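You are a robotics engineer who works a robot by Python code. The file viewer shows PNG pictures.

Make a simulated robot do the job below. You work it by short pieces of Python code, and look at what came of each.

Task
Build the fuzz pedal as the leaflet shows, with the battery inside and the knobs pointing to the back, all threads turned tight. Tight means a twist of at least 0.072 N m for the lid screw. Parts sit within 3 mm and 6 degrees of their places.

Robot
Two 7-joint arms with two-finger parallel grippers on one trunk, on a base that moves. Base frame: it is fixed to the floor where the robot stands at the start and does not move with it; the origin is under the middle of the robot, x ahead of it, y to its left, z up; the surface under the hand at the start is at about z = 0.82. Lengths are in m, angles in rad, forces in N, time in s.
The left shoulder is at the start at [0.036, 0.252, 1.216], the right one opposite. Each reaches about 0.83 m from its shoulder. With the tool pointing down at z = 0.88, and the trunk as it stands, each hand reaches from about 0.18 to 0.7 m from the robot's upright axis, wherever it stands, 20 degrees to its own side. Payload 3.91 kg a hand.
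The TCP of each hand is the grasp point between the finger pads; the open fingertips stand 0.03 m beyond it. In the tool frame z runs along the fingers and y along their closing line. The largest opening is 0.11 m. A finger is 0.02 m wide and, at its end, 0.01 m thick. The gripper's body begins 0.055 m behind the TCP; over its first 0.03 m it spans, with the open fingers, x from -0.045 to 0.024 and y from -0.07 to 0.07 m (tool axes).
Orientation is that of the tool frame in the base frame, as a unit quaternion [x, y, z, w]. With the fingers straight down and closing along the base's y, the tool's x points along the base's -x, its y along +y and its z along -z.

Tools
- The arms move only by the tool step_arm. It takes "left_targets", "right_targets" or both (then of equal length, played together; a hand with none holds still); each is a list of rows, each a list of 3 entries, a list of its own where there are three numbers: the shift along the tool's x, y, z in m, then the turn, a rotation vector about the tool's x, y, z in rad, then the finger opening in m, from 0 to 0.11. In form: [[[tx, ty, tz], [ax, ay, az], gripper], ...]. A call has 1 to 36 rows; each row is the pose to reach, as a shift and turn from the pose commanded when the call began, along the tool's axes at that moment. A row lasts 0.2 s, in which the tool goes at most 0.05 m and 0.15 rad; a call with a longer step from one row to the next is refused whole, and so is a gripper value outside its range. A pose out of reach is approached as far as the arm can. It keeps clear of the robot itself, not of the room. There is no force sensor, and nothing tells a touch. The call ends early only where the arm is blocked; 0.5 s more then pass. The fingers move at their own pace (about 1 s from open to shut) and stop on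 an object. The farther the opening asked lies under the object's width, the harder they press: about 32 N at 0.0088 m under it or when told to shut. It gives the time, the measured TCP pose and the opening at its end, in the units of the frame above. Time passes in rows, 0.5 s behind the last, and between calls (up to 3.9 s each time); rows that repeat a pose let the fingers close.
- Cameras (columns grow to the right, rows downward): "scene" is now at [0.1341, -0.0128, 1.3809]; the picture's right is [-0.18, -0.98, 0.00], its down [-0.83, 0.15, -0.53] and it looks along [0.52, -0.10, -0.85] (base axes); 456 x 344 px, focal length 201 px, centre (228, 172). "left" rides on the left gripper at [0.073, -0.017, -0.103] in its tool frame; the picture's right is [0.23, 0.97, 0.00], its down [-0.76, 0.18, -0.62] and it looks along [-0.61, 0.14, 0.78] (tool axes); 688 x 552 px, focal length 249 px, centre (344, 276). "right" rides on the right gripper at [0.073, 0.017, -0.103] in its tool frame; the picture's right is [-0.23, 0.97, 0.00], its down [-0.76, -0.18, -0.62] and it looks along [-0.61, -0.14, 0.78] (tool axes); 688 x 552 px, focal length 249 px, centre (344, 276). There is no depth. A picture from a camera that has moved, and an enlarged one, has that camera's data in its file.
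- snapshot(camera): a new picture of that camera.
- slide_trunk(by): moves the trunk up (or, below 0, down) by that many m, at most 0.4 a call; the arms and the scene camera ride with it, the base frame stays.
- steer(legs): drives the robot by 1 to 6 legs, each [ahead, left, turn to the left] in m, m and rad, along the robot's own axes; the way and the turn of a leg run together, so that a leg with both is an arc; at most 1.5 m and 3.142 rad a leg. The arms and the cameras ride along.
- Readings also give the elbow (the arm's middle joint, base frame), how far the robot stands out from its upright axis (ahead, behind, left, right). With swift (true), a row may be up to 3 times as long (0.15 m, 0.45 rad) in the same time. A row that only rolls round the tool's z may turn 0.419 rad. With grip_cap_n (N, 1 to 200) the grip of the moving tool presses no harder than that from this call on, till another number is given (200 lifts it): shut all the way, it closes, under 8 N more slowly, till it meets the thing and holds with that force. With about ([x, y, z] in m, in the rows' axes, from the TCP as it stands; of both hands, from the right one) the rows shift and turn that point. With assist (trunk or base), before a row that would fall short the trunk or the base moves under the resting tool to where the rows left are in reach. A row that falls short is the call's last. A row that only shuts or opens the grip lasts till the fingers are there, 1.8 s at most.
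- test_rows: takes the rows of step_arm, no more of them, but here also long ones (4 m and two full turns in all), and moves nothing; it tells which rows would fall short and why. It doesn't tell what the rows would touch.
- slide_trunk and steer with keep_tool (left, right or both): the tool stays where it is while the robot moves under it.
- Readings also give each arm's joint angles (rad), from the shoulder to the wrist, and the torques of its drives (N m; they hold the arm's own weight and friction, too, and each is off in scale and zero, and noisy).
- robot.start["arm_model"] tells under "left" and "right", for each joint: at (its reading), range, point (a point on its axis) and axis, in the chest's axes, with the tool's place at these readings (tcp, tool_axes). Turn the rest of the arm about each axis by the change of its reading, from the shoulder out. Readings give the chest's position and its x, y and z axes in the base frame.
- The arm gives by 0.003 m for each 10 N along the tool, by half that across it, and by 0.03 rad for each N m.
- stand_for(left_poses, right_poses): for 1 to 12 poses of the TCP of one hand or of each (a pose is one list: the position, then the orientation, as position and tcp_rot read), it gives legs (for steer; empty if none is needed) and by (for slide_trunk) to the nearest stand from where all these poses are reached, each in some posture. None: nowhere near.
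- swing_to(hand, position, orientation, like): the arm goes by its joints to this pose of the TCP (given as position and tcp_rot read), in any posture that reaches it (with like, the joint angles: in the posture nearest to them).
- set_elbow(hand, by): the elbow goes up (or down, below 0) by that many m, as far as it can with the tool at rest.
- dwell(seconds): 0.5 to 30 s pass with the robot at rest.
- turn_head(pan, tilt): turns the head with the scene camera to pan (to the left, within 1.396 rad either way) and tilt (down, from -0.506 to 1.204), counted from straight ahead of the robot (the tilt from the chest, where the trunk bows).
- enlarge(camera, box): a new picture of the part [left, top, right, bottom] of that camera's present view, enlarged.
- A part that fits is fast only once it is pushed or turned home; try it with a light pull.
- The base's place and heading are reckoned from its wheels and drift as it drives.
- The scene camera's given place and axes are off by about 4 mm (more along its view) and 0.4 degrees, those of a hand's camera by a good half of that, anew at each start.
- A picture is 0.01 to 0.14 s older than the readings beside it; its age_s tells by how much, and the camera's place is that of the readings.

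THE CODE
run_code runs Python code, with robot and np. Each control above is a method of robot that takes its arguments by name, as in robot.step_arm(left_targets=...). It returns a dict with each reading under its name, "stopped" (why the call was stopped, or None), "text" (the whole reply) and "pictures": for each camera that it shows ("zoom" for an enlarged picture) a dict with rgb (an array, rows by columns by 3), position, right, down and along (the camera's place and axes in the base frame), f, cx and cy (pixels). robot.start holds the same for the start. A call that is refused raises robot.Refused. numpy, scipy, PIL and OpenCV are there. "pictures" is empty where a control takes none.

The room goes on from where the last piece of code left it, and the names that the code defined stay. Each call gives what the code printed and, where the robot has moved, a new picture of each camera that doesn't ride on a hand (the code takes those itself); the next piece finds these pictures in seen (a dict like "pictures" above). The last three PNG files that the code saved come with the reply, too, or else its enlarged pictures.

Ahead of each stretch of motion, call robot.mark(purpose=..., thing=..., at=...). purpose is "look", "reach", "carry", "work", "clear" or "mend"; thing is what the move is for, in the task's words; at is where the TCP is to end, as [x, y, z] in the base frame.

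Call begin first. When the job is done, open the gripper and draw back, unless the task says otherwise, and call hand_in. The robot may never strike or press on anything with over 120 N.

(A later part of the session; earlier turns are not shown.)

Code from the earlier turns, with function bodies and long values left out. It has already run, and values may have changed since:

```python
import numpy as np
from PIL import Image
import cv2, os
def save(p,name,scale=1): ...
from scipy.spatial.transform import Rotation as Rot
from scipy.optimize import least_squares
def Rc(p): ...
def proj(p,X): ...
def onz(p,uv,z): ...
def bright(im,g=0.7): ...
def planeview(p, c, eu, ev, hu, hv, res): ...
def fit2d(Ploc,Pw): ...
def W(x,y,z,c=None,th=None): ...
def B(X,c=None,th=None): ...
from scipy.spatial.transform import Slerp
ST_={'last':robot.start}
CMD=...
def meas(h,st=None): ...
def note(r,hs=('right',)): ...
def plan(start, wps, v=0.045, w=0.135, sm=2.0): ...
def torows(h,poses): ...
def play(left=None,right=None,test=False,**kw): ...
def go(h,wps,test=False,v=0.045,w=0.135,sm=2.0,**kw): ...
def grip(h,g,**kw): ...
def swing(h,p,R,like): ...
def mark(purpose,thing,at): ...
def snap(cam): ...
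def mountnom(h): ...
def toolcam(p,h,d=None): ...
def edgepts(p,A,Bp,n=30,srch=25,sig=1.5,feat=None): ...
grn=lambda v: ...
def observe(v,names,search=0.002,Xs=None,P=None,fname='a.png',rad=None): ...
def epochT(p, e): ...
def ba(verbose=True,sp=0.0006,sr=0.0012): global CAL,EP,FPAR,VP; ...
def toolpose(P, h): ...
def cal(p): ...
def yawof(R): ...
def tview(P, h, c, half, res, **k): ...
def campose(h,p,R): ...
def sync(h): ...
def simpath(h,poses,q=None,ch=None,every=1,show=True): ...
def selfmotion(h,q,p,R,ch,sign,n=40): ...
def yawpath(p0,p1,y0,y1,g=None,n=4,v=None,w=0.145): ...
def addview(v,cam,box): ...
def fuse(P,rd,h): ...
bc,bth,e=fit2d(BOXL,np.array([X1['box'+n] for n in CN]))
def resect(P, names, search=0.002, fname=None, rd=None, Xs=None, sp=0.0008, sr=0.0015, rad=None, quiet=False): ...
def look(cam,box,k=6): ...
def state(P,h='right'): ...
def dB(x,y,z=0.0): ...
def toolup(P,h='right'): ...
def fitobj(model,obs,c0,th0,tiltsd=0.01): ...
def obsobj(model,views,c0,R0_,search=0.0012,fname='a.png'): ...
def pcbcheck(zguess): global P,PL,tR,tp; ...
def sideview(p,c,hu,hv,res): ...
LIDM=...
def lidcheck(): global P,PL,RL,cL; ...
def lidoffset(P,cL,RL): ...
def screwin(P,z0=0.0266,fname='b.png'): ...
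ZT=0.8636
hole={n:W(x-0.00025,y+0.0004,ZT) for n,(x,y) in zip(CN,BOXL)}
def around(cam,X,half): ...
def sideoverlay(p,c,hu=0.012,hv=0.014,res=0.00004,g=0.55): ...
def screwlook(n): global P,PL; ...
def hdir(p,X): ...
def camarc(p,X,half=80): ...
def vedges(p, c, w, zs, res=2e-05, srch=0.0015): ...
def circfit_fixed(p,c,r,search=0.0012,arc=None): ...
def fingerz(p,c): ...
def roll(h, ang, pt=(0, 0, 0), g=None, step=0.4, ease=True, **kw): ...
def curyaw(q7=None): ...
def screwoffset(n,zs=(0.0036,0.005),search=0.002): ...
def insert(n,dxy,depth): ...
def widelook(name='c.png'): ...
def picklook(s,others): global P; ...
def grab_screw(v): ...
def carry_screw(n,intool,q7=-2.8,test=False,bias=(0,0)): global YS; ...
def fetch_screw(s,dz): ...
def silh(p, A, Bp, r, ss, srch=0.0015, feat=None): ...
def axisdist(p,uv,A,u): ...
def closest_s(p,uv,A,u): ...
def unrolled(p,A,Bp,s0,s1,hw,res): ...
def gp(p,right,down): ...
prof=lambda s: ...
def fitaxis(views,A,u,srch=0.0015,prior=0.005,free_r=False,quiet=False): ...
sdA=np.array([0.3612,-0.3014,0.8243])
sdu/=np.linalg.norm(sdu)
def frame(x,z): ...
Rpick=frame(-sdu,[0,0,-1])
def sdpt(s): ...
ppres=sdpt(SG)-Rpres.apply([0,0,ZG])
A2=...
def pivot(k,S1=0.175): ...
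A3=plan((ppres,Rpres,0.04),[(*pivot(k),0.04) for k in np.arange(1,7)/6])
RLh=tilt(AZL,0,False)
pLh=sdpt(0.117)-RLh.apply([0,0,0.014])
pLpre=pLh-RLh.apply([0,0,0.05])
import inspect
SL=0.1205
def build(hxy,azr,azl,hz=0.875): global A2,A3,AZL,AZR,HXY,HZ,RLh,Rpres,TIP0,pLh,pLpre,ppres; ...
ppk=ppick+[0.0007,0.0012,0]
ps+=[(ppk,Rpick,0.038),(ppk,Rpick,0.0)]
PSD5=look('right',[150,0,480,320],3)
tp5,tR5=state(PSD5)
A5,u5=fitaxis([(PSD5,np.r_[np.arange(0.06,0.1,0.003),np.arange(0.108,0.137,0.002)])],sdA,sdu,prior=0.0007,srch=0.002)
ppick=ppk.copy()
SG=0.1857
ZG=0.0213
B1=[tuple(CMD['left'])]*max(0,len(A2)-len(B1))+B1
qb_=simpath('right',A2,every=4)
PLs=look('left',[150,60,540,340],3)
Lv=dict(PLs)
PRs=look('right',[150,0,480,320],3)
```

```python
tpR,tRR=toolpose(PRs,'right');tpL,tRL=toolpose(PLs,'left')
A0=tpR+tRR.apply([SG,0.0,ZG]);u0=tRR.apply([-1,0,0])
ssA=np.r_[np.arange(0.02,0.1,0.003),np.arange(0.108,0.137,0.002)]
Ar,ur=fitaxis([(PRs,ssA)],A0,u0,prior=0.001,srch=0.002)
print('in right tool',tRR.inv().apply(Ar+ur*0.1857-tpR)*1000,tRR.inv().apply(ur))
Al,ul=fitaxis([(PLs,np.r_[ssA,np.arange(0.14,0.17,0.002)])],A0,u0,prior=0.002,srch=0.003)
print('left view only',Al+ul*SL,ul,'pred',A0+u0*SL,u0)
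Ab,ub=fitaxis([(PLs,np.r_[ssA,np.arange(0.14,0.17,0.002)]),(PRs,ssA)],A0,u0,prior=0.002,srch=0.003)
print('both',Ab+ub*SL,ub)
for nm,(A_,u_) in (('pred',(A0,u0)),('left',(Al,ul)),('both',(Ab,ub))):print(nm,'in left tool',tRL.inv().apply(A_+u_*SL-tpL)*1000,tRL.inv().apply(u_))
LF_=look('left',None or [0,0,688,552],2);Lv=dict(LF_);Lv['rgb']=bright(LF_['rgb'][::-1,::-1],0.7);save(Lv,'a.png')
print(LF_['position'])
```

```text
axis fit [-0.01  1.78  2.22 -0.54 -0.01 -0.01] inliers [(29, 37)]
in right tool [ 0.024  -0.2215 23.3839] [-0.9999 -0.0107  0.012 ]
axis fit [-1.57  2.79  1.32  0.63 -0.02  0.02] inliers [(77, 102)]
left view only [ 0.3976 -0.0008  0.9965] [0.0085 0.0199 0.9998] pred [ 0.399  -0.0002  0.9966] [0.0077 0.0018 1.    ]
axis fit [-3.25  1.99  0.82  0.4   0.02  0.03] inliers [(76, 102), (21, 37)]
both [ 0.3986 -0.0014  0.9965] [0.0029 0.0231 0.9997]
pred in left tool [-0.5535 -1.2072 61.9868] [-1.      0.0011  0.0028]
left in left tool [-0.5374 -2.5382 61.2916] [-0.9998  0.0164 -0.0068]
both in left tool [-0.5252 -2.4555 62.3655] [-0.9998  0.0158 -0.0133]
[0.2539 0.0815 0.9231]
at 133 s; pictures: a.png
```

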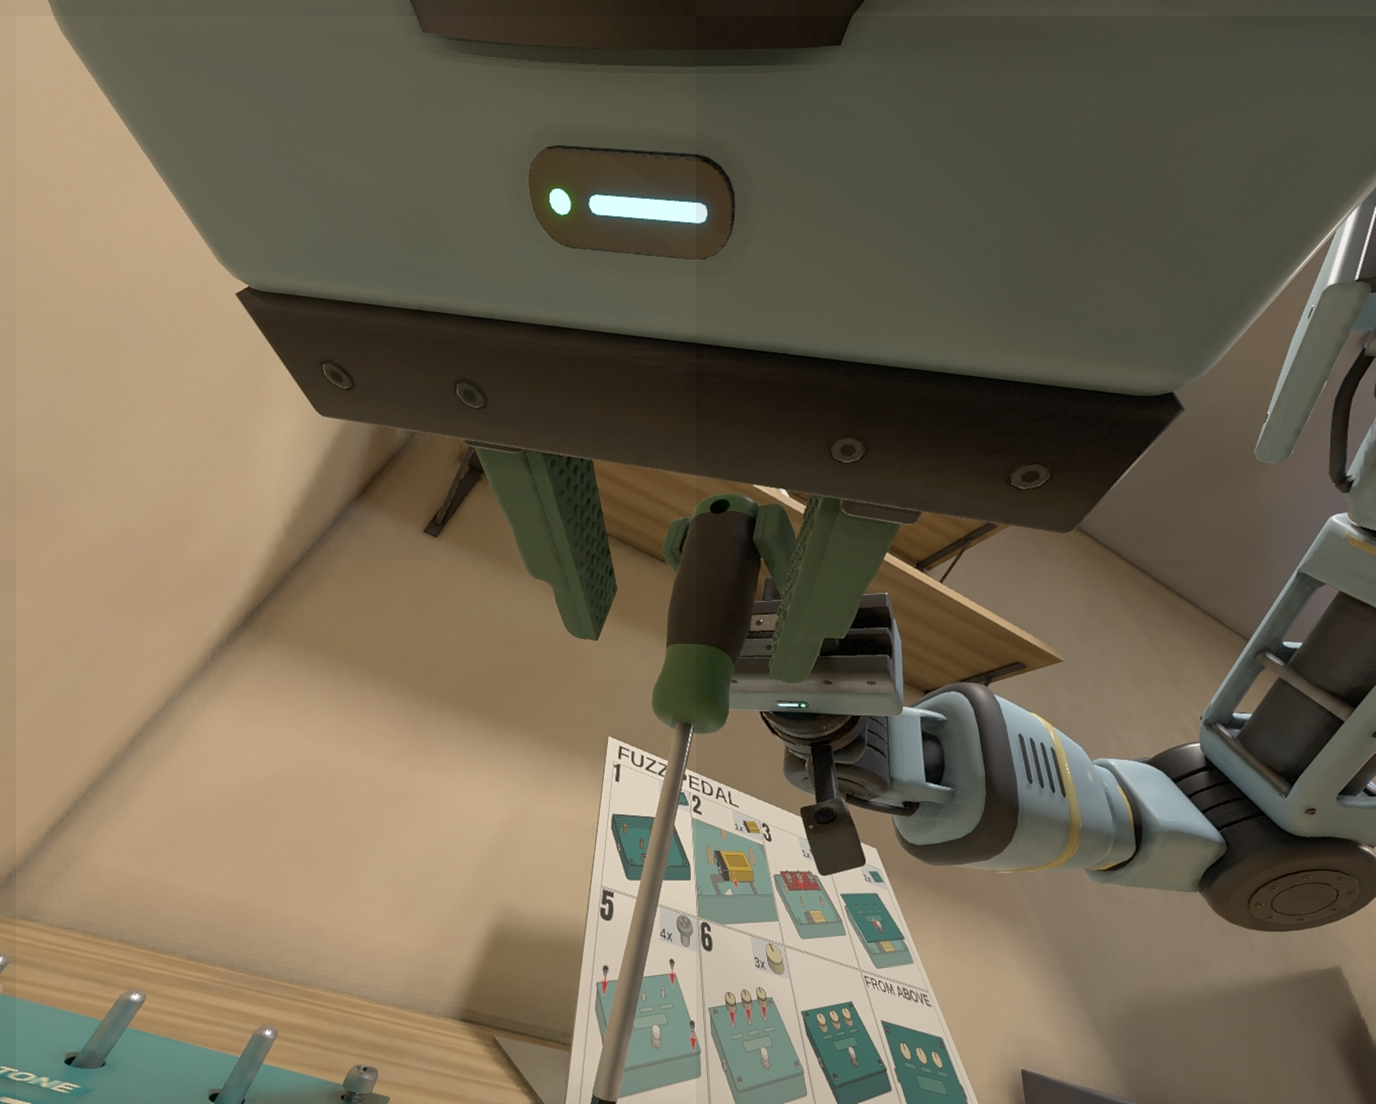

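```python
def fr(x,y): return np.array([1376-x,1104-y],float)
def hitplane(P,uv,p0,n):
    o=np.array(P['position']);d=onz(P,uv,o[2]+1)-o if False else None
    M=Rc(P);d=M@np.array([(uv[0]-P['cx'])/P['f'],(uv[1]-P['cy'])/P['f'],1]);return o+d*((np.array(p0)-o)@n)/(d@n)
nl=np.array([0.122,1,0]);nl/=np.linalg.norm(nl)
Cn=[hitplane(LF_,fr(*u),[0.159,0.351,0],nl) for u in ((5,878),(240,628),(405,442))];print(np.round(Cn,3))
nb=np.array([nl[1],-nl[0],0]);C_=np.mean(Cn,0)
sb=hitplane(LF_,fr(620,541),C_,nb);print('shelf back',sb,'bracket',hitplane(LF_,fr(432,533),C_,nb))
for u in ((1060,660),(900,565),(770,495)):print(hitplane(LF_,fr(*u),sb,np.array([0,0,1.])))
```

```text
[[0.948 0.255 0.839]
 [0.961 0.253 1.077]
 [0.952 0.254 1.394]]
shelf back [ 0.9114 -0.0928  1.4124] bracket [0.9411 0.1506 1.2785]
[ 0.5731 -0.7501  1.4124]
[ 0.6119 -0.4093  1.4124]
[ 0.6477 -0.1899  1.4124]
at 133 s; pictures: none, as the robot has not moved
```

```python
pl0,Rl0,_=CMD['left']
pLg=pl0+Rl0.apply([-0.0005,-0.0023,0.048]);RLg=Rl0*Rot.from_rotvec([0,0,-0.011])
mark('reach','screwdriver',pLg)
ps=plan(CMD['left'],[(pl0+Rl0.apply([0,-0.0023,0.025]),RLg,0.05,0.02),(pLg,RLg,0.05,0.015)],sm=1.0)
ps+=[(pLg,RLg,0.05),(pLg,RLg,0.0)]
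r=play(left=ps);note(r,('right',))
PL2=look('left',[150,0,540,340],3);Lv=dict(PL2);Lv['rgb']=bright(PL2['rgb'][::-1,::-1],0.6);save(Lv,'a.png')
PR2=look('right',[150,0,480,320],3);save(PR2,'b.png')
```

```text
TEXT ["left joints allow a turn about the tool's z of: [5.585, -0.349]"]
t=134.6 left [0.3868 0.0064 0.9959] err mm [ 1.2 -0.9 -0.1] mrad [-0.5  1.1 -0.9] g 0.0272
   q [ 0.438  0.058 -0.808  1.974  0.712 -0.52  -0.483] elbow [-0.0423, 0.2076, 0.8881] tq [4.98, -4.6, 2.49, 10.75, 0.62, 0.92, 0.22]
TEXT ["left joints allow a turn about the tool's z of: [5.585, -0.349]"]
t=134.6 right [ 0.4088 -0.0184  1.0614] err mm [-1.9  0.   0.7] mrad [-4.   7.2 -3.6] g 0.0322
   q [ 0.768  1.121 -0.737  2.014  2.704 -0.86  -1.588] elbow [0.3774, -0.4659, 1.0809] tq [12.08, 9.37, 7.43, 2.89, 0.87, 0.36, -0.07]
at 135 s; pictures: scene, a.png, b.png
```

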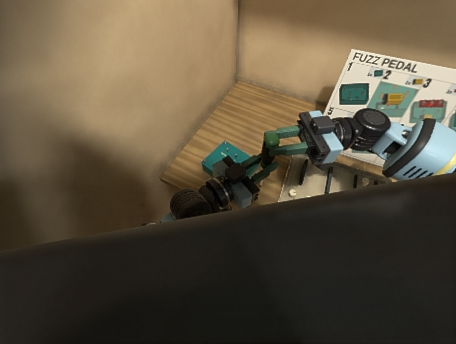

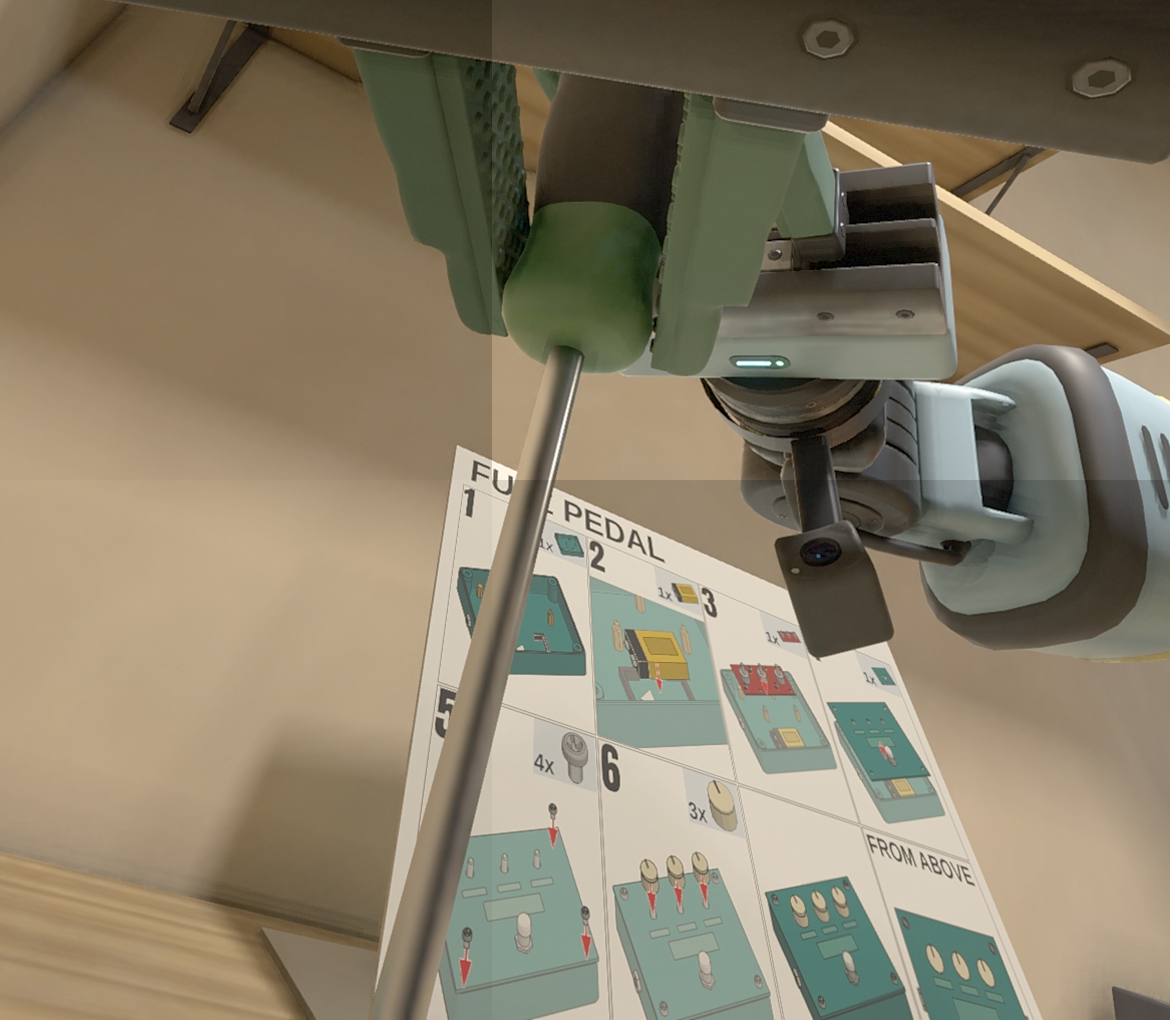

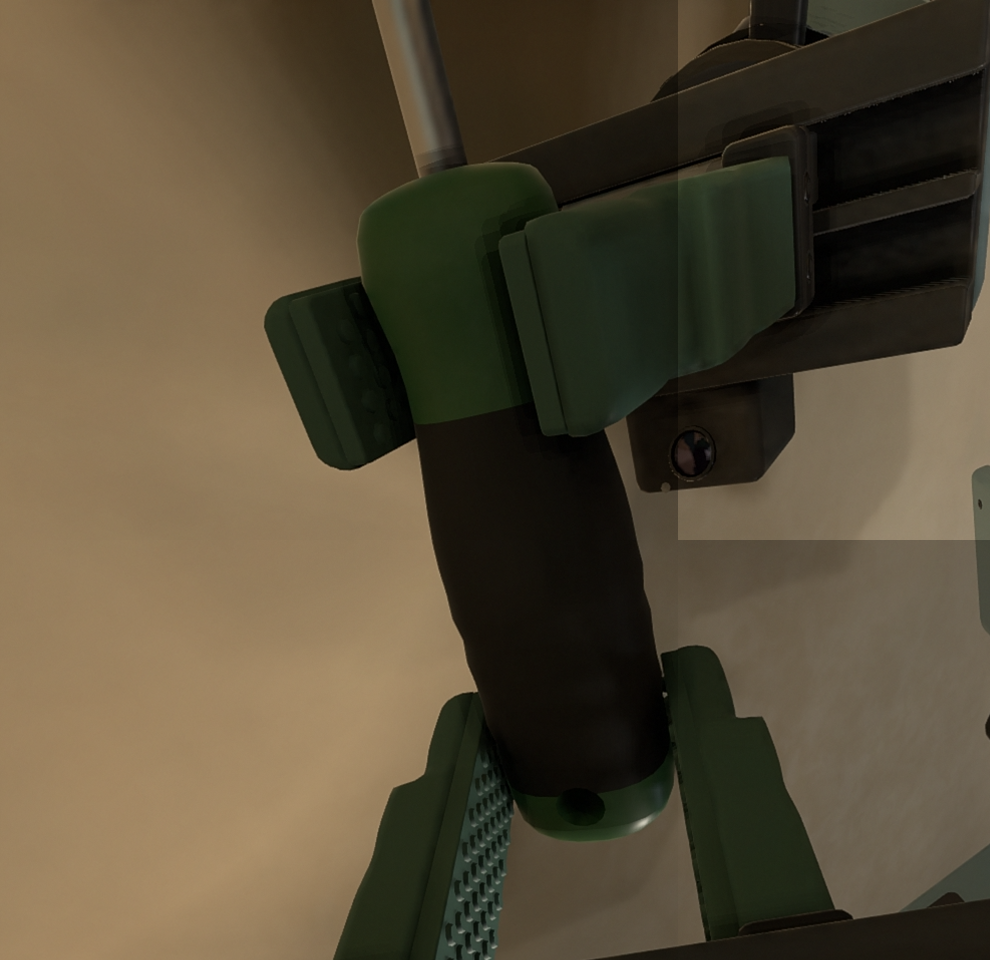

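```python
mark('clear','screwdriver',CMD['right'][0])
r=grip('right',0.045);note(r,('left',))
PL3=look('left',[150,0,540,340],3)
PR3=look('right',[150,0,480,320],3);save(PR3,'b.png')
tpR,tRR=toolpose(PR3,'right');tpL,tRL=toolpose(PL3,'left')
A0=tpR+tRR.apply([SG,0.0,ZG]);u0=tRR.apply([-1,0,0])
ssR=np.r_[np.arange(0.07,0.1,0.002),np.arange(0.134,0.15,0.002),np.arange(0.165,0.19,0.002)]
for nm,P in (('before',PR2),('after',PR3)):
    tp_,tR_=toolpose(P,'right');Ar,ur=fitaxis([(P,ssR)],tp_+tR_.apply([SG,0,ZG]),tR_.apply([-1,0,0]),prior=0.001,srch=0.002)
    print(nm,'in right tool',tR_.inv().apply(Ar+ur*0.1857-tp_)*1000,tR_.inv().apply(ur))
for nm,P in (('before',PL2),('after',PL3)):
    tp_,tR_=toolpose(P,'left');Al,ul=fitaxis([(P,np.arange(0.02,0.1,0.002))],tp_+tR_.apply([SL,0,0.014]),tR_.apply([-1,0,0]),prior=0.002,srch=0.003)
    print(nm,'in left tool',tR_.inv().apply(Al+ul*SL-tp_)*1000,tR_.inv().apply(ul))
Image.fromarray(np.hstack([bright(PL2['rgb'][::-1,::-1][:,300:750],0.6),bright(PL3['rgb'][::-1,::-1][:,300:750],0.6)])).save('a.png')
```

```text
TEXT ["right joints allow a turn about the tool's z of: [4.712, -1.92]"]
t=135.2 right [ 0.409  -0.0182  1.0615] err mm [-1.7  0.2  0.8] mrad [-1.9 -0.5  6.6] g 0.0449
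   q [ 0.773  1.117 -0.737  2.007  2.698 -0.873 -1.59 ] elbow [0.3763, -0.4606, 1.0798] tq [11.56, 8.81, 7.11, 2.9, 0.77, -0.03, -0.09]
TEXT ["right joints allow a turn about the tool's z of: [4.712, -1.92]"]
t=135.2 left [0.3867 0.0062 0.9958] err mm [ 1.1 -1.1 -0.2] mrad [-0.5  1.1 -0.9] g 0.0271
   q [ 0.438  0.058 -0.808  1.974  0.712 -0.522 -0.483] elbow [-0.0423, 0.2076, 0.8881] tq [5.31, -3.7, 3.0, 11.41, 0.52, 1.09, 0.2]
axis fit [ 8.95  0.44 -2.33 -0.09 -0.01  0.03] inliers [(37, 52)]
before in right tool [ 0.2951 -0.1502 19.8047] [-0.9984 -0.0065 -0.056 ]
axis fit [ 4.36  2.29 -1.22  0.09  0.   -0.33] inliers [(45, 52)]
after in right tool [ 0.0835  0.1939 20.4674] [-0.9996 -0.0127 -0.0272]
axis fit [134.01  78.48   0.01   0.02  -0.    -3.  ] inliers [(75, 75)]
before in left tool [ 25.3212 -11.5897 -66.5736] [-0.7899  0.0872  0.607 ]
axis fit [134.13  78.25   0.01   0.02  -0.    -3.  ] inliers [(75, 75)]
after in left tool [ 25.3162 -11.5877 -66.5585] [-0.7899  0.0872  0.607 ]
at 135 s; pictures: scene, b.png, a.png
```

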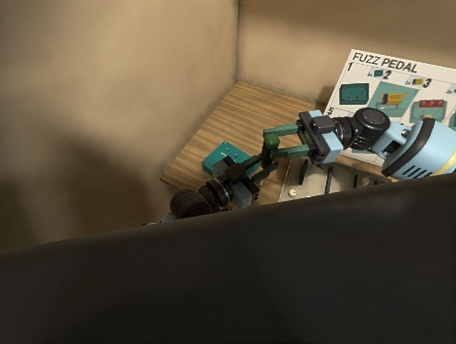

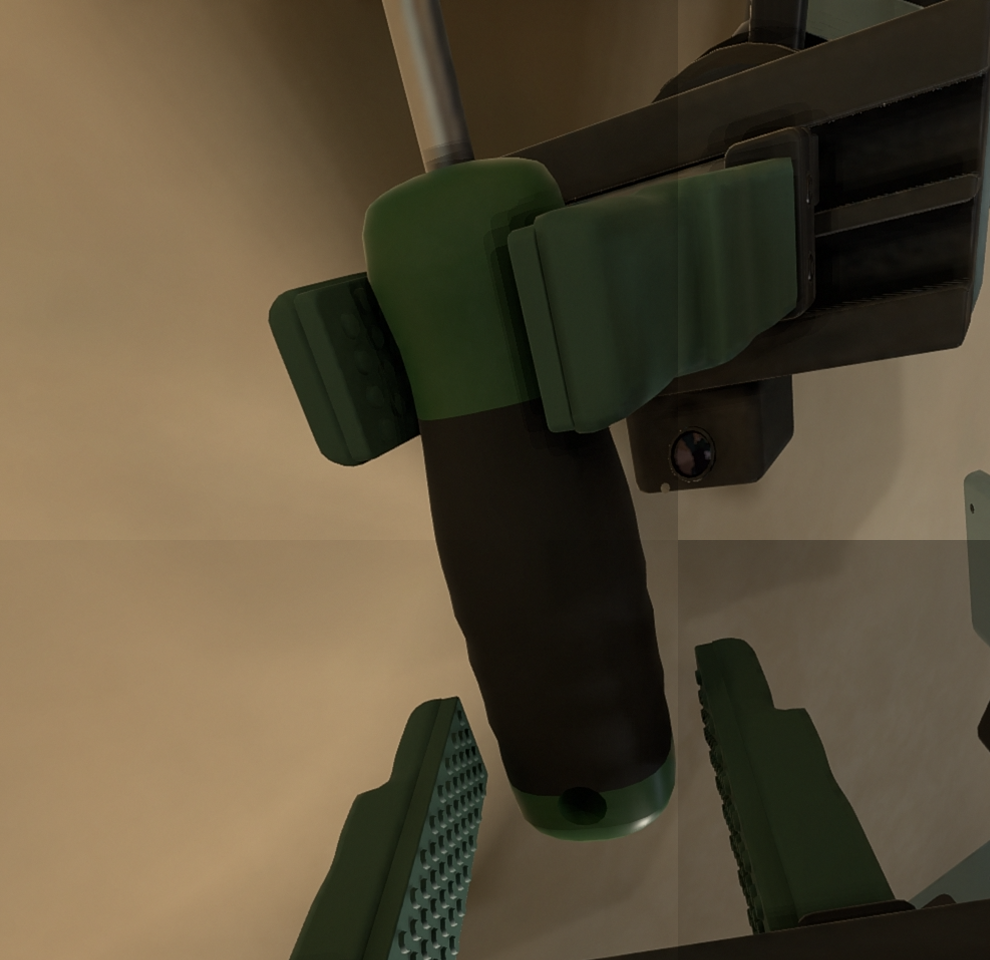

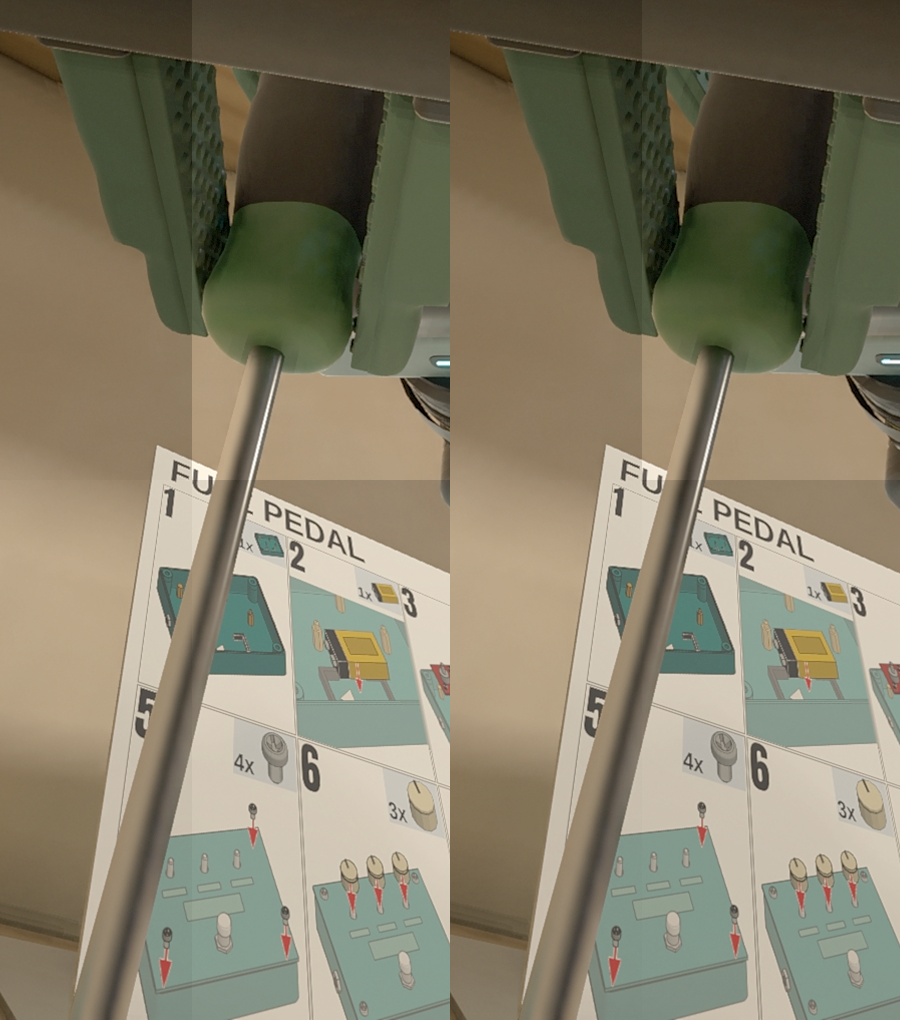

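```python
def fitaxis(views,A,u,srch=0.0015,prior=0.005,free_r=False,quiet=False):
    obs=[(p,silh(p,A,A+u,prof,ss,srch)) for p,ss in views];e1=np.cross(u,[0.3,0.2,1]);e1/=np.linalg.norm(e1);e2=np.cross(u,e1)
    def pose(x):
        A2=A+e1*x[0]+e2*x[1];u2=A+u*0.2+e1*x[2]+e2*x[3]-A2;return A2,u2/np.linalg.norm(u2)
    def f(x,split=False):
        A2,u2=pose(x);r=[]
        for p,o in obs:
            if not o:continue
            s=np.array([a[0] for a in o]);uv=np.array([a[2] for a in o])
            k=np.linalg.norm(A+u*s[:,None]-p['position'],axis=1)/np.linalg.norm(A2+u2*s[:,None]-p['position'],axis=1)
            r.append(k*(axisdist(p,uv,A2,u2)-prof(s)-np.where(s>0.1,x[4],x[5]))/0.00012)
        return r if split else np.concatenate(r)
    # the prior is weighted so that the robust loss does not flatten it
    def g(x,c):
        r=f(x);r=np.sign(r)*np.sqrt(c*c*np.log1p((r/c)**2));return np.r_[r*0.5,x[:4]/prior,x[4:]/(0.001 if free_r else 0.0001)]
    x=np.zeros(6)
    for c in (10,3,1):x=least_squares(g,x,args=(c,),x_scale=0.001).x
    A2,u2=pose(x)
    if not quiet:print('axis fit',(x*1000).round(2),'inliers',[(int((np.abs(r)<2).sum()),len(r)) for r in f(x,True)])
    return A2,u2
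HXY=np.array([0.3988,-0.0002]);HZ=0.8757
pe,Re=pivot(1.0)
A3=plan(CMD['right'],[(*pivot(k),0.045) for k in np.arange(1,7)/6],w=0.14)
qc=simpath('right',A3,every=4)
mark('reach','screwdriver',pe)
r=play(right=A3);note(r,('left',))
PR4=look('right',[200,60,480,330],4);save(PR4,'b.png')
PS4=around('scene',sdpt(0.13),55);save(PS4,'a.png')
```

```text
[ 0.8   1.13 -0.75  2.02  2.67 -0.85 -1.56] elb [ 0.38  -0.464  1.084] gap 0.783 err 0.0
[ 1.23  1.17 -1.01  2.16  2.11 -0.89 -0.91] elb [ 0.414 -0.45   1.137] gap 0.765 err 0.0
[ 1.56  0.98 -1.17  2.2   1.71 -1.3  -0.4 ] elb [ 0.456 -0.384  1.163] gap 0.694 err 0.0
[ 1.75  0.73 -1.35  2.15  1.58 -1.7  -0.16] elb [ 0.482 -0.299  1.19 ] gap 0.607 err 0.0
[ 1.76  0.71 -1.36  2.14  1.57 -1.73 -0.15] elb [ 0.483 -0.293  1.192] gap 0.601 err 0.0
TEXT ["right joints allow a turn about the tool's z of: [3.142, -2.793]"]
t=138.3 right [ 0.3999 -0.0015  1.0521] err mm [ 1.1 -1.3  1.4] mrad [-3.5  2.   2.7] g 0.0449
   q [ 1.719  0.707 -1.319  2.138  1.562 -1.763 -0.159] elbow [0.4815, -0.2925, 1.1861] tq [16.36, 0.54, 6.79, -0.44, 0.1, 0.03, -0.1]
TEXT ["right joints allow a turn about the tool's z of: [3.142, -2.793]"]
t=138.3 left [0.3866 0.0062 0.9958] err mm [ 1.  -1.1 -0.2] mrad [-1.4  2.9 -2.7] g 0.0271
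   q [ 0.436  0.059 -0.81   1.97   0.716 -0.517 -0.483] elbow [-0.041, 0.2094, 0.8881] tq [5.03, -4.79, 3.01, 11.67, 0.43, 1.09, 0.26]
at 138 s; pictures: scene, b.png, a.png
```

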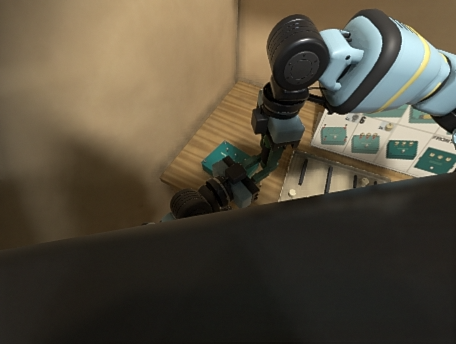

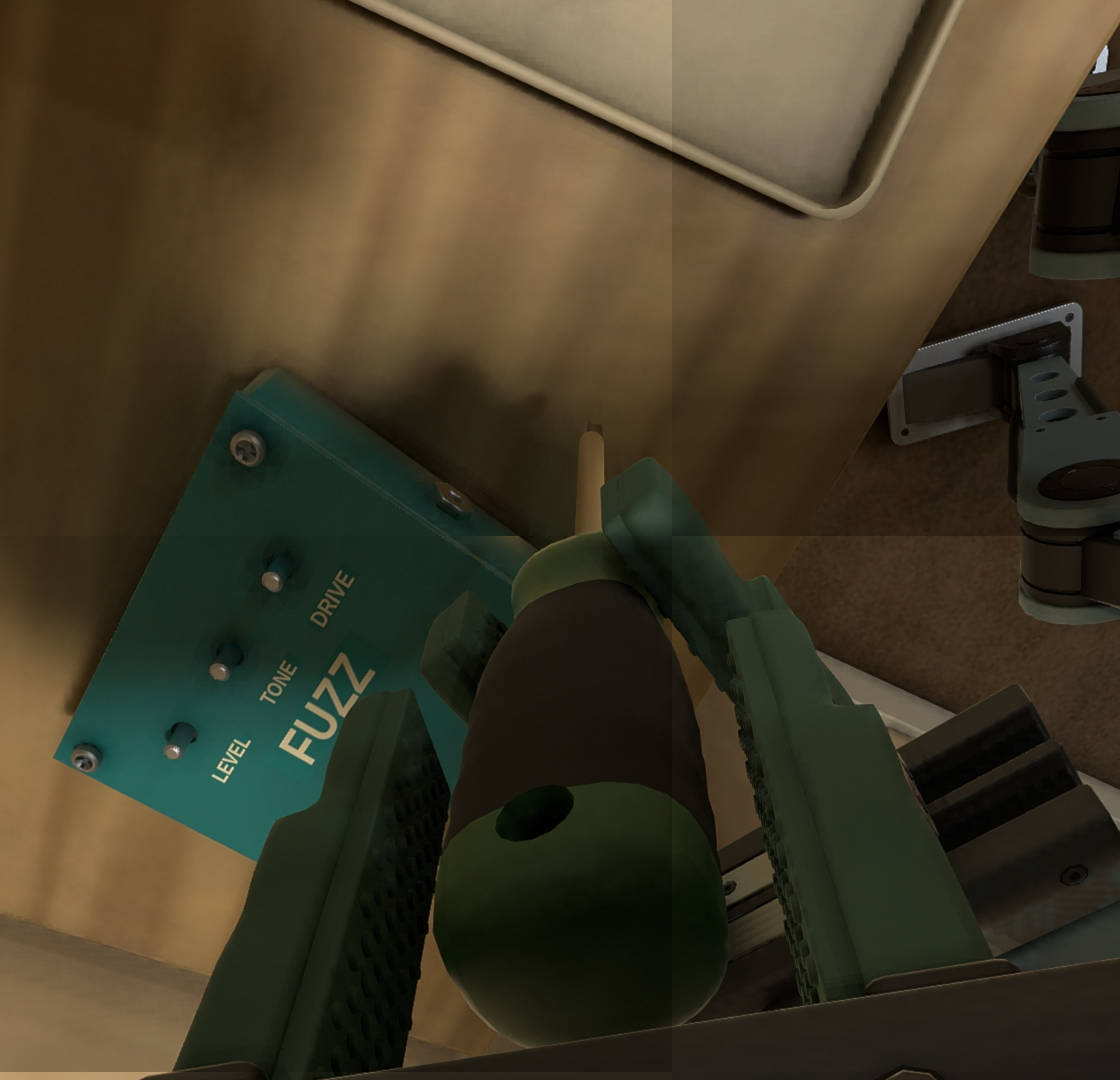

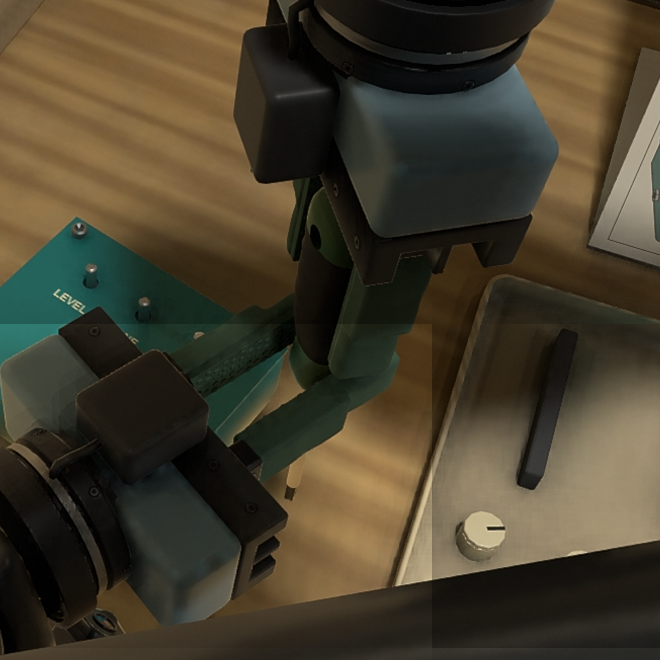

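```python
tp4,tR4=toolpose(PR4,'right')
PL4=look('left',[150,0,540,340],3)
A0=np.array([0.3983,-0.0003,0.8757]);u0=np.array([0.003,0.012,1]);u0/=np.linalg.norm(u0)
ss4=np.r_[np.arange(0.018,0.05,0.003),np.arange(0.14,0.192,0.002)]
for nm,vs in (('R4',[(PR4,ss4)]),('R4+L',[(PR4,ss4),(PL4,np.arange(0.02,0.1,0.002))]),('R3+R4+L',[(PR3,ssR),(PR4,ss4),(PL4,np.arange(0.02,0.1,0.002))])):
    A_,u_=fitaxis(vs,A0,u0,prior=0.002,srch=0.003)
    print(nm,A_,u_,'handle in tool',tR4.inv().apply(A_+u_*0.175-tp4)*1000,'tip',tR4.inv().apply(A_-tp4)*1000,tR4.inv().apply(u_))
Pt=around('right',A_,20);save(Pt,'a.png',3)
```

```text
axis fit [-1.42  3.02 -5.3   0.67  0.07  0.08] inliers [(54, 74)]
R4 [ 0.3965 -0.0031  0.8757] [0.0233 0.0019 0.9997] handle in tool [1.1449 0.4324 1.0894] tip [ -0.5388   3.4316 176.0556] [ 0.0096 -0.0171 -0.9998]
axis fit [ 7.31 -0.03 -5.59  0.8   0.16  0.01] inliers [(45, 74), (10, 76)]
R4+L [0.3944 0.0059 0.8756] [ 0.0339 -0.0446  0.9984] handle in tool [0.2783 0.1937 1.4181] tip [ -9.3773   0.7186 176.1507] [ 0.0552 -0.003  -0.9985]
axis fit [ 5.76  0.45 -6.11  1.09  0.1  -0.  ] inliers [(1, 52), (45, 74), (9, 76)]
R3+R4+L [0.3948 0.0043 0.8757] [ 0.032  -0.0398  0.9987] handle in tool [0.9414 0.487  1.3545] tip [ -7.8128   1.136  176.1342] [ 0.05   -0.0037 -0.9987]
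at 138 s; pictures: a.png
```

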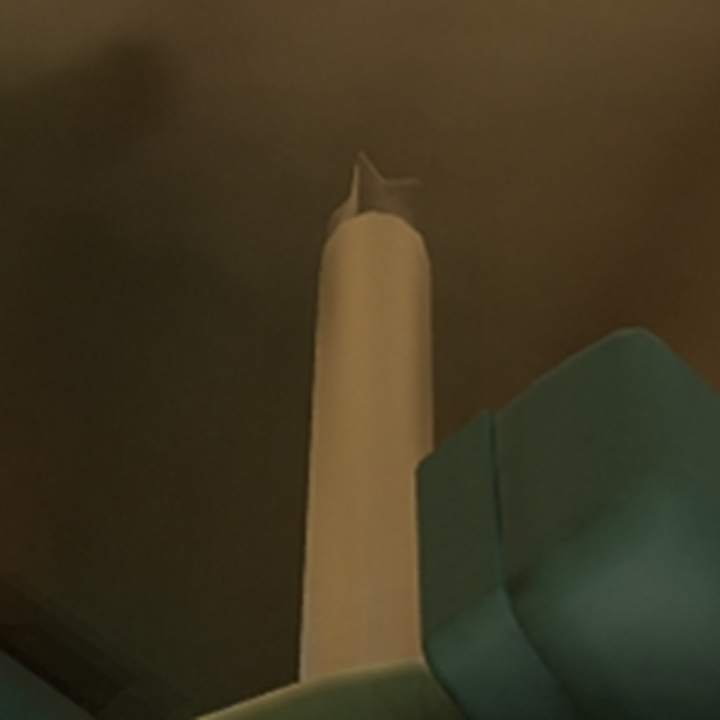

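```python
def intool(P,h):
    tp_,tR_=toolpose(P,h);Q=dict(P);Ri=tR_.inv()
    Q['position']=Ri.apply(P['position']-tp_)
    for k in ('right','down','along'):Q[k]=Ri.apply(P[k])
    return Q
Qt=intool(Pt,'right')
print('shaft end in tool',onz(Qt,np.array([376,265])/3,0.1607)*1000, 'px/mm',Pt['f']*3/np.dot(np.array([0,0,0.16])-Qt['position'],Qt['along'])/1000)
def overlay_sd(P,A,u,ss,name=None,gam=0.6):
    im=np.ascontiguousarray(bright(P['rgb'],gam))
    for s in ss:
        c=A+u*s;v=c-P['position'];v-=u*(v@u);d=np.linalg.norm(v);v/=d;n=np.cross(u,v);rr=prof(s)
        for sg in (1,-1):
            X=c+rr*(sg*n*np.sqrt(1-(rr/d)**2)-v*rr/d);uv=proj(P,X)
            cv2.circle(im,(int(uv[0]*16),int(uv[1]*16)),24,(255,0,255),-1,cv2.LINE_AA,4)
    if name:Image.fromarray(im).save(name)
    return im
A_,u_=fitaxis([(PR4,ss4)],A0,u0,prior=0.002,srch=0.003)
overlay_sd(PR4,A_,u_,np.arange(0.016,0.193,0.004),'b.png')
overlay_sd(PL4,A_,u_,np.arange(0.016,0.193,0.004),'a.png')
```

```text
shaft end in tool [  1.3761   3.5834 160.7   ] px/mm 17.84132497975132
axis fit [-1.42  3.02 -5.3   0.67  0.07  0.08] inliers [(54, 74)]
at 138 s; pictures: b.png, a.png
```

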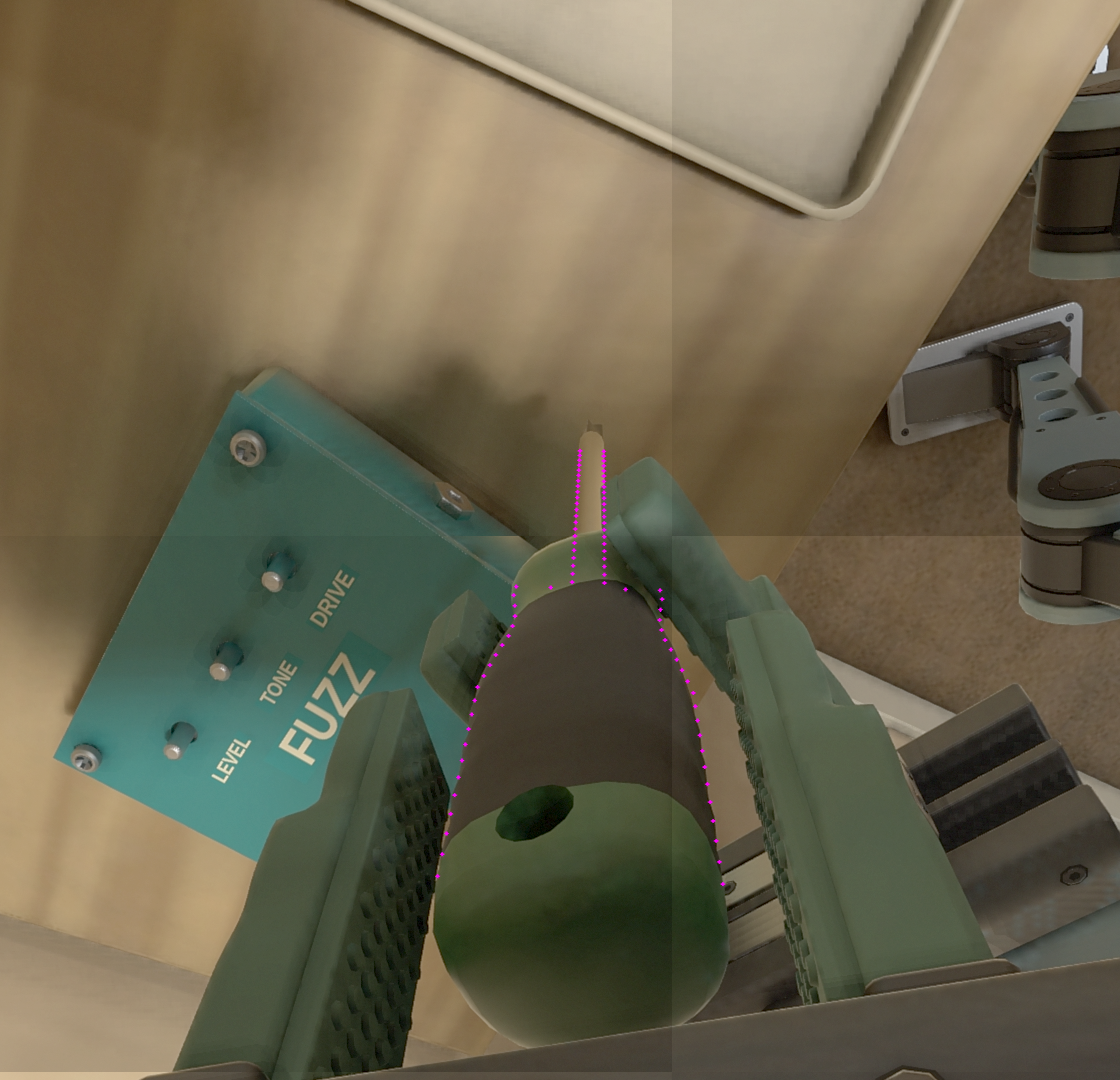

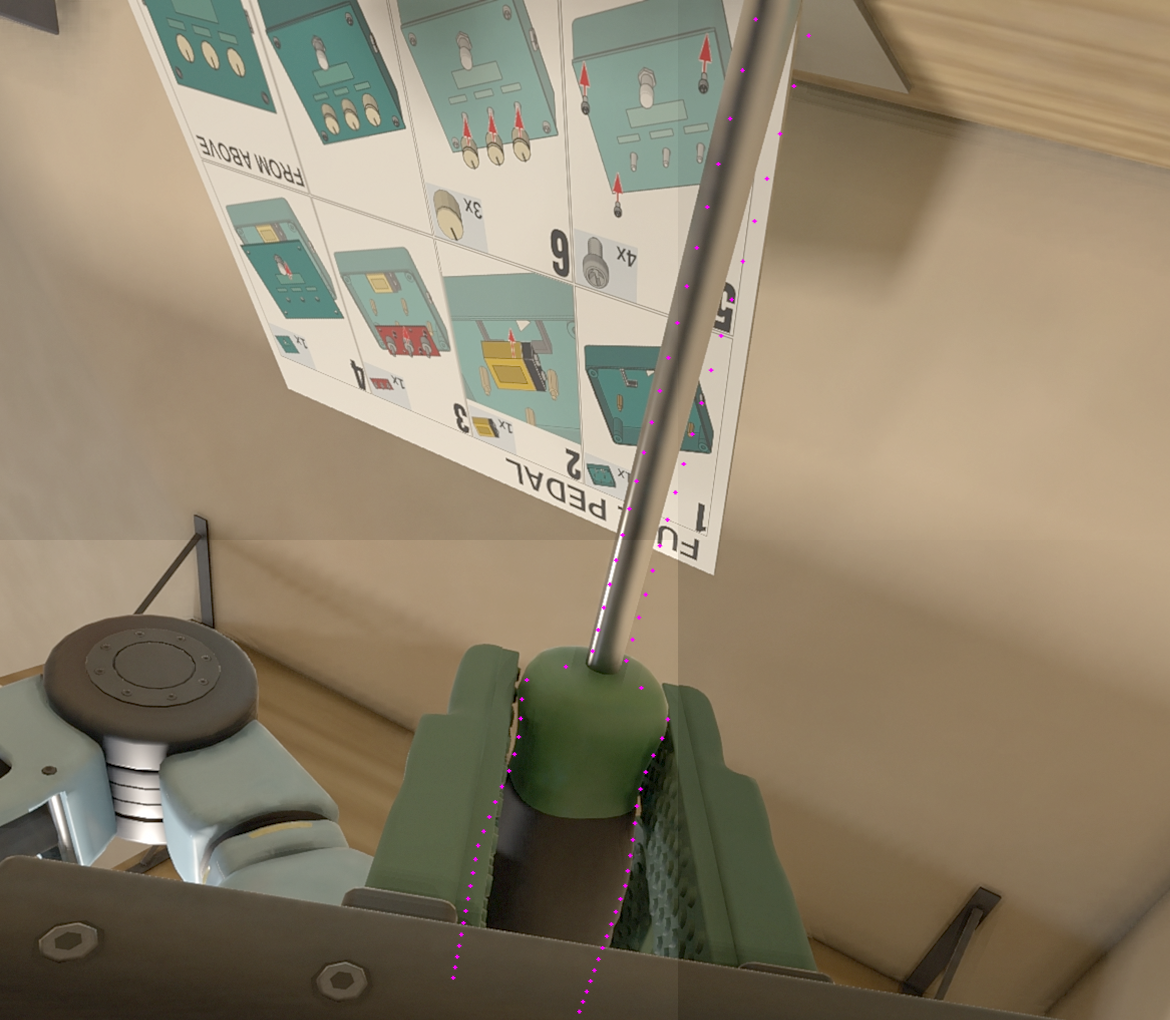

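```python
pr0,Rr0,_=CMD['right']
prg=pr0+Rr0.apply([0.0011,0.0004,0]);Rrg=Rr0*Rot.from_rotvec([-0.012,0,0])
mark('reach','screwdriver',prg)
r=play(right=[(prg,Rrg,0.045),(prg,Rrg,0.0)]+[(prg,Rrg,0.0)]*2)
PR5=look('right',[200,60,480,330],4)
tp5,tR5=toolpose(PR5,'right')
A_,u_=fitaxis([(PR5,ss4)],tp5+tR5.apply([0.001,0.002,0.176]),tR5.apply([0,-0.01,-1]),prior=0.002,srch=0.003)
print('handle in tool',tR5.inv().apply(A_+u_*0.175-tp5)*1000,'tip',tR5.inv().apply(A_-tp5)*1000)
save(PR5,'b.png')
HANDOVER=dict(right=list(CMD['right']),left=list(CMD['left']),qr=ST_['last']['right_joint angles'],ql=ST_['last']['left_joint angles'])
print(hole,bc,np.degrees(bth),ZT)
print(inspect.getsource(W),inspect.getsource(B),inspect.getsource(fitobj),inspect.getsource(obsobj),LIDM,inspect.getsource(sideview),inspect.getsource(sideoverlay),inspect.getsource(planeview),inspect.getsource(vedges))
```

```text
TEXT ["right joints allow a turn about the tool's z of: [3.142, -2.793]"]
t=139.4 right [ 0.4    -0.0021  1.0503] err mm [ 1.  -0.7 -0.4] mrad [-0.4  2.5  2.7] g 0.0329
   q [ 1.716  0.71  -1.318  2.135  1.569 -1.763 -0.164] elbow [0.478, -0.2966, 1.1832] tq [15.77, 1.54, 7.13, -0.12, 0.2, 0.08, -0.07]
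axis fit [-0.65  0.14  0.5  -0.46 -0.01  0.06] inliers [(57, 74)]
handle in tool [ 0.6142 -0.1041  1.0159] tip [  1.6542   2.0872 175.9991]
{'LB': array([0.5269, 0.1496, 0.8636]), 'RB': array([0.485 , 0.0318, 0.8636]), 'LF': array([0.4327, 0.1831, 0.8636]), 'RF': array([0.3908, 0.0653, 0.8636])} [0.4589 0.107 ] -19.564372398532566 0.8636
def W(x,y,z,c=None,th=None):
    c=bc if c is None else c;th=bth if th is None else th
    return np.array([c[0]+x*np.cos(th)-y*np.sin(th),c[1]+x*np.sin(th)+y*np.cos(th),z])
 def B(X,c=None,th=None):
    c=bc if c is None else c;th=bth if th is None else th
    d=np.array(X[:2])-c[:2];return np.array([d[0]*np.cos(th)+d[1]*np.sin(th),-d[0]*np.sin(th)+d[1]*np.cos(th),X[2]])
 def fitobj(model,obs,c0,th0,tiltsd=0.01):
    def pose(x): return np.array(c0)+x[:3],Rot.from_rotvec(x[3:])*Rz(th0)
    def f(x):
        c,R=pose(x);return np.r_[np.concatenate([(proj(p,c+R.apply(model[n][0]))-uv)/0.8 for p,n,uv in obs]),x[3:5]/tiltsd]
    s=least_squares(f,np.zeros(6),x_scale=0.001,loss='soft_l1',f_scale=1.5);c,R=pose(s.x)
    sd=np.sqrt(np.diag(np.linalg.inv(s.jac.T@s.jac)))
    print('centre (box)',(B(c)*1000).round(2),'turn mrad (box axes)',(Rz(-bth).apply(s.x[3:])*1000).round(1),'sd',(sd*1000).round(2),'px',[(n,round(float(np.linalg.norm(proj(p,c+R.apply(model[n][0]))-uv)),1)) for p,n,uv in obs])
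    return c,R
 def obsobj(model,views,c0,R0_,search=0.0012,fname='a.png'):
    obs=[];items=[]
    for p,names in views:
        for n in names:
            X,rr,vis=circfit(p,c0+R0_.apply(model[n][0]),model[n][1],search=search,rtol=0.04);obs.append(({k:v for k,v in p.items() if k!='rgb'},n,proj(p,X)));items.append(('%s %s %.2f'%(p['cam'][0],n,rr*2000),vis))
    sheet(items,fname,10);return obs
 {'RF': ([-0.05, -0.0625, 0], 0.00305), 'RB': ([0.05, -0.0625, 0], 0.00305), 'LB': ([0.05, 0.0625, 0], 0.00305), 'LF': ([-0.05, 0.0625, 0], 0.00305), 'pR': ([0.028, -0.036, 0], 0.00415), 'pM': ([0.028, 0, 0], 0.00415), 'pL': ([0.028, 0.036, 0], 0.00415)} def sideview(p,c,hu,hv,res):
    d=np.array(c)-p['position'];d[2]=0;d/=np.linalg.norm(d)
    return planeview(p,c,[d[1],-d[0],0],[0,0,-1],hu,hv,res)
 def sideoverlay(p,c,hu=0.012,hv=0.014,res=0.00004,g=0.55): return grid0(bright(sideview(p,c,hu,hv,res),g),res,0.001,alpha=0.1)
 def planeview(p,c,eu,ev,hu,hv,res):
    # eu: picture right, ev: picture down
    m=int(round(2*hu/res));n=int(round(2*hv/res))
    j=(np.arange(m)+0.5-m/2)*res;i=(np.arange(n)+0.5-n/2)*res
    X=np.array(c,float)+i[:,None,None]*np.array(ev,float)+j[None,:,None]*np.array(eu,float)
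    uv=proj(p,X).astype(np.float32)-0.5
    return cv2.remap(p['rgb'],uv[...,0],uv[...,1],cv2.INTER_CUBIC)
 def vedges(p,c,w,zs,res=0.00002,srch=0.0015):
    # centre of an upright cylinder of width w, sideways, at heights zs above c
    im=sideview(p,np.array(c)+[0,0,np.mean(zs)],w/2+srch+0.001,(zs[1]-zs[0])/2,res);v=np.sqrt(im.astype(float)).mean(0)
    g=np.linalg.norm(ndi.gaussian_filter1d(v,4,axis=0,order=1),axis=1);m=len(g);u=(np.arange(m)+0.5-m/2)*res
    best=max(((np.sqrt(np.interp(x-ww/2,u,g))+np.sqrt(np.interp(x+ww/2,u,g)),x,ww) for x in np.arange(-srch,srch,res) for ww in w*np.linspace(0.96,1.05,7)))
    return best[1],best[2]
at 139 s; pictures: scene, b.png
```

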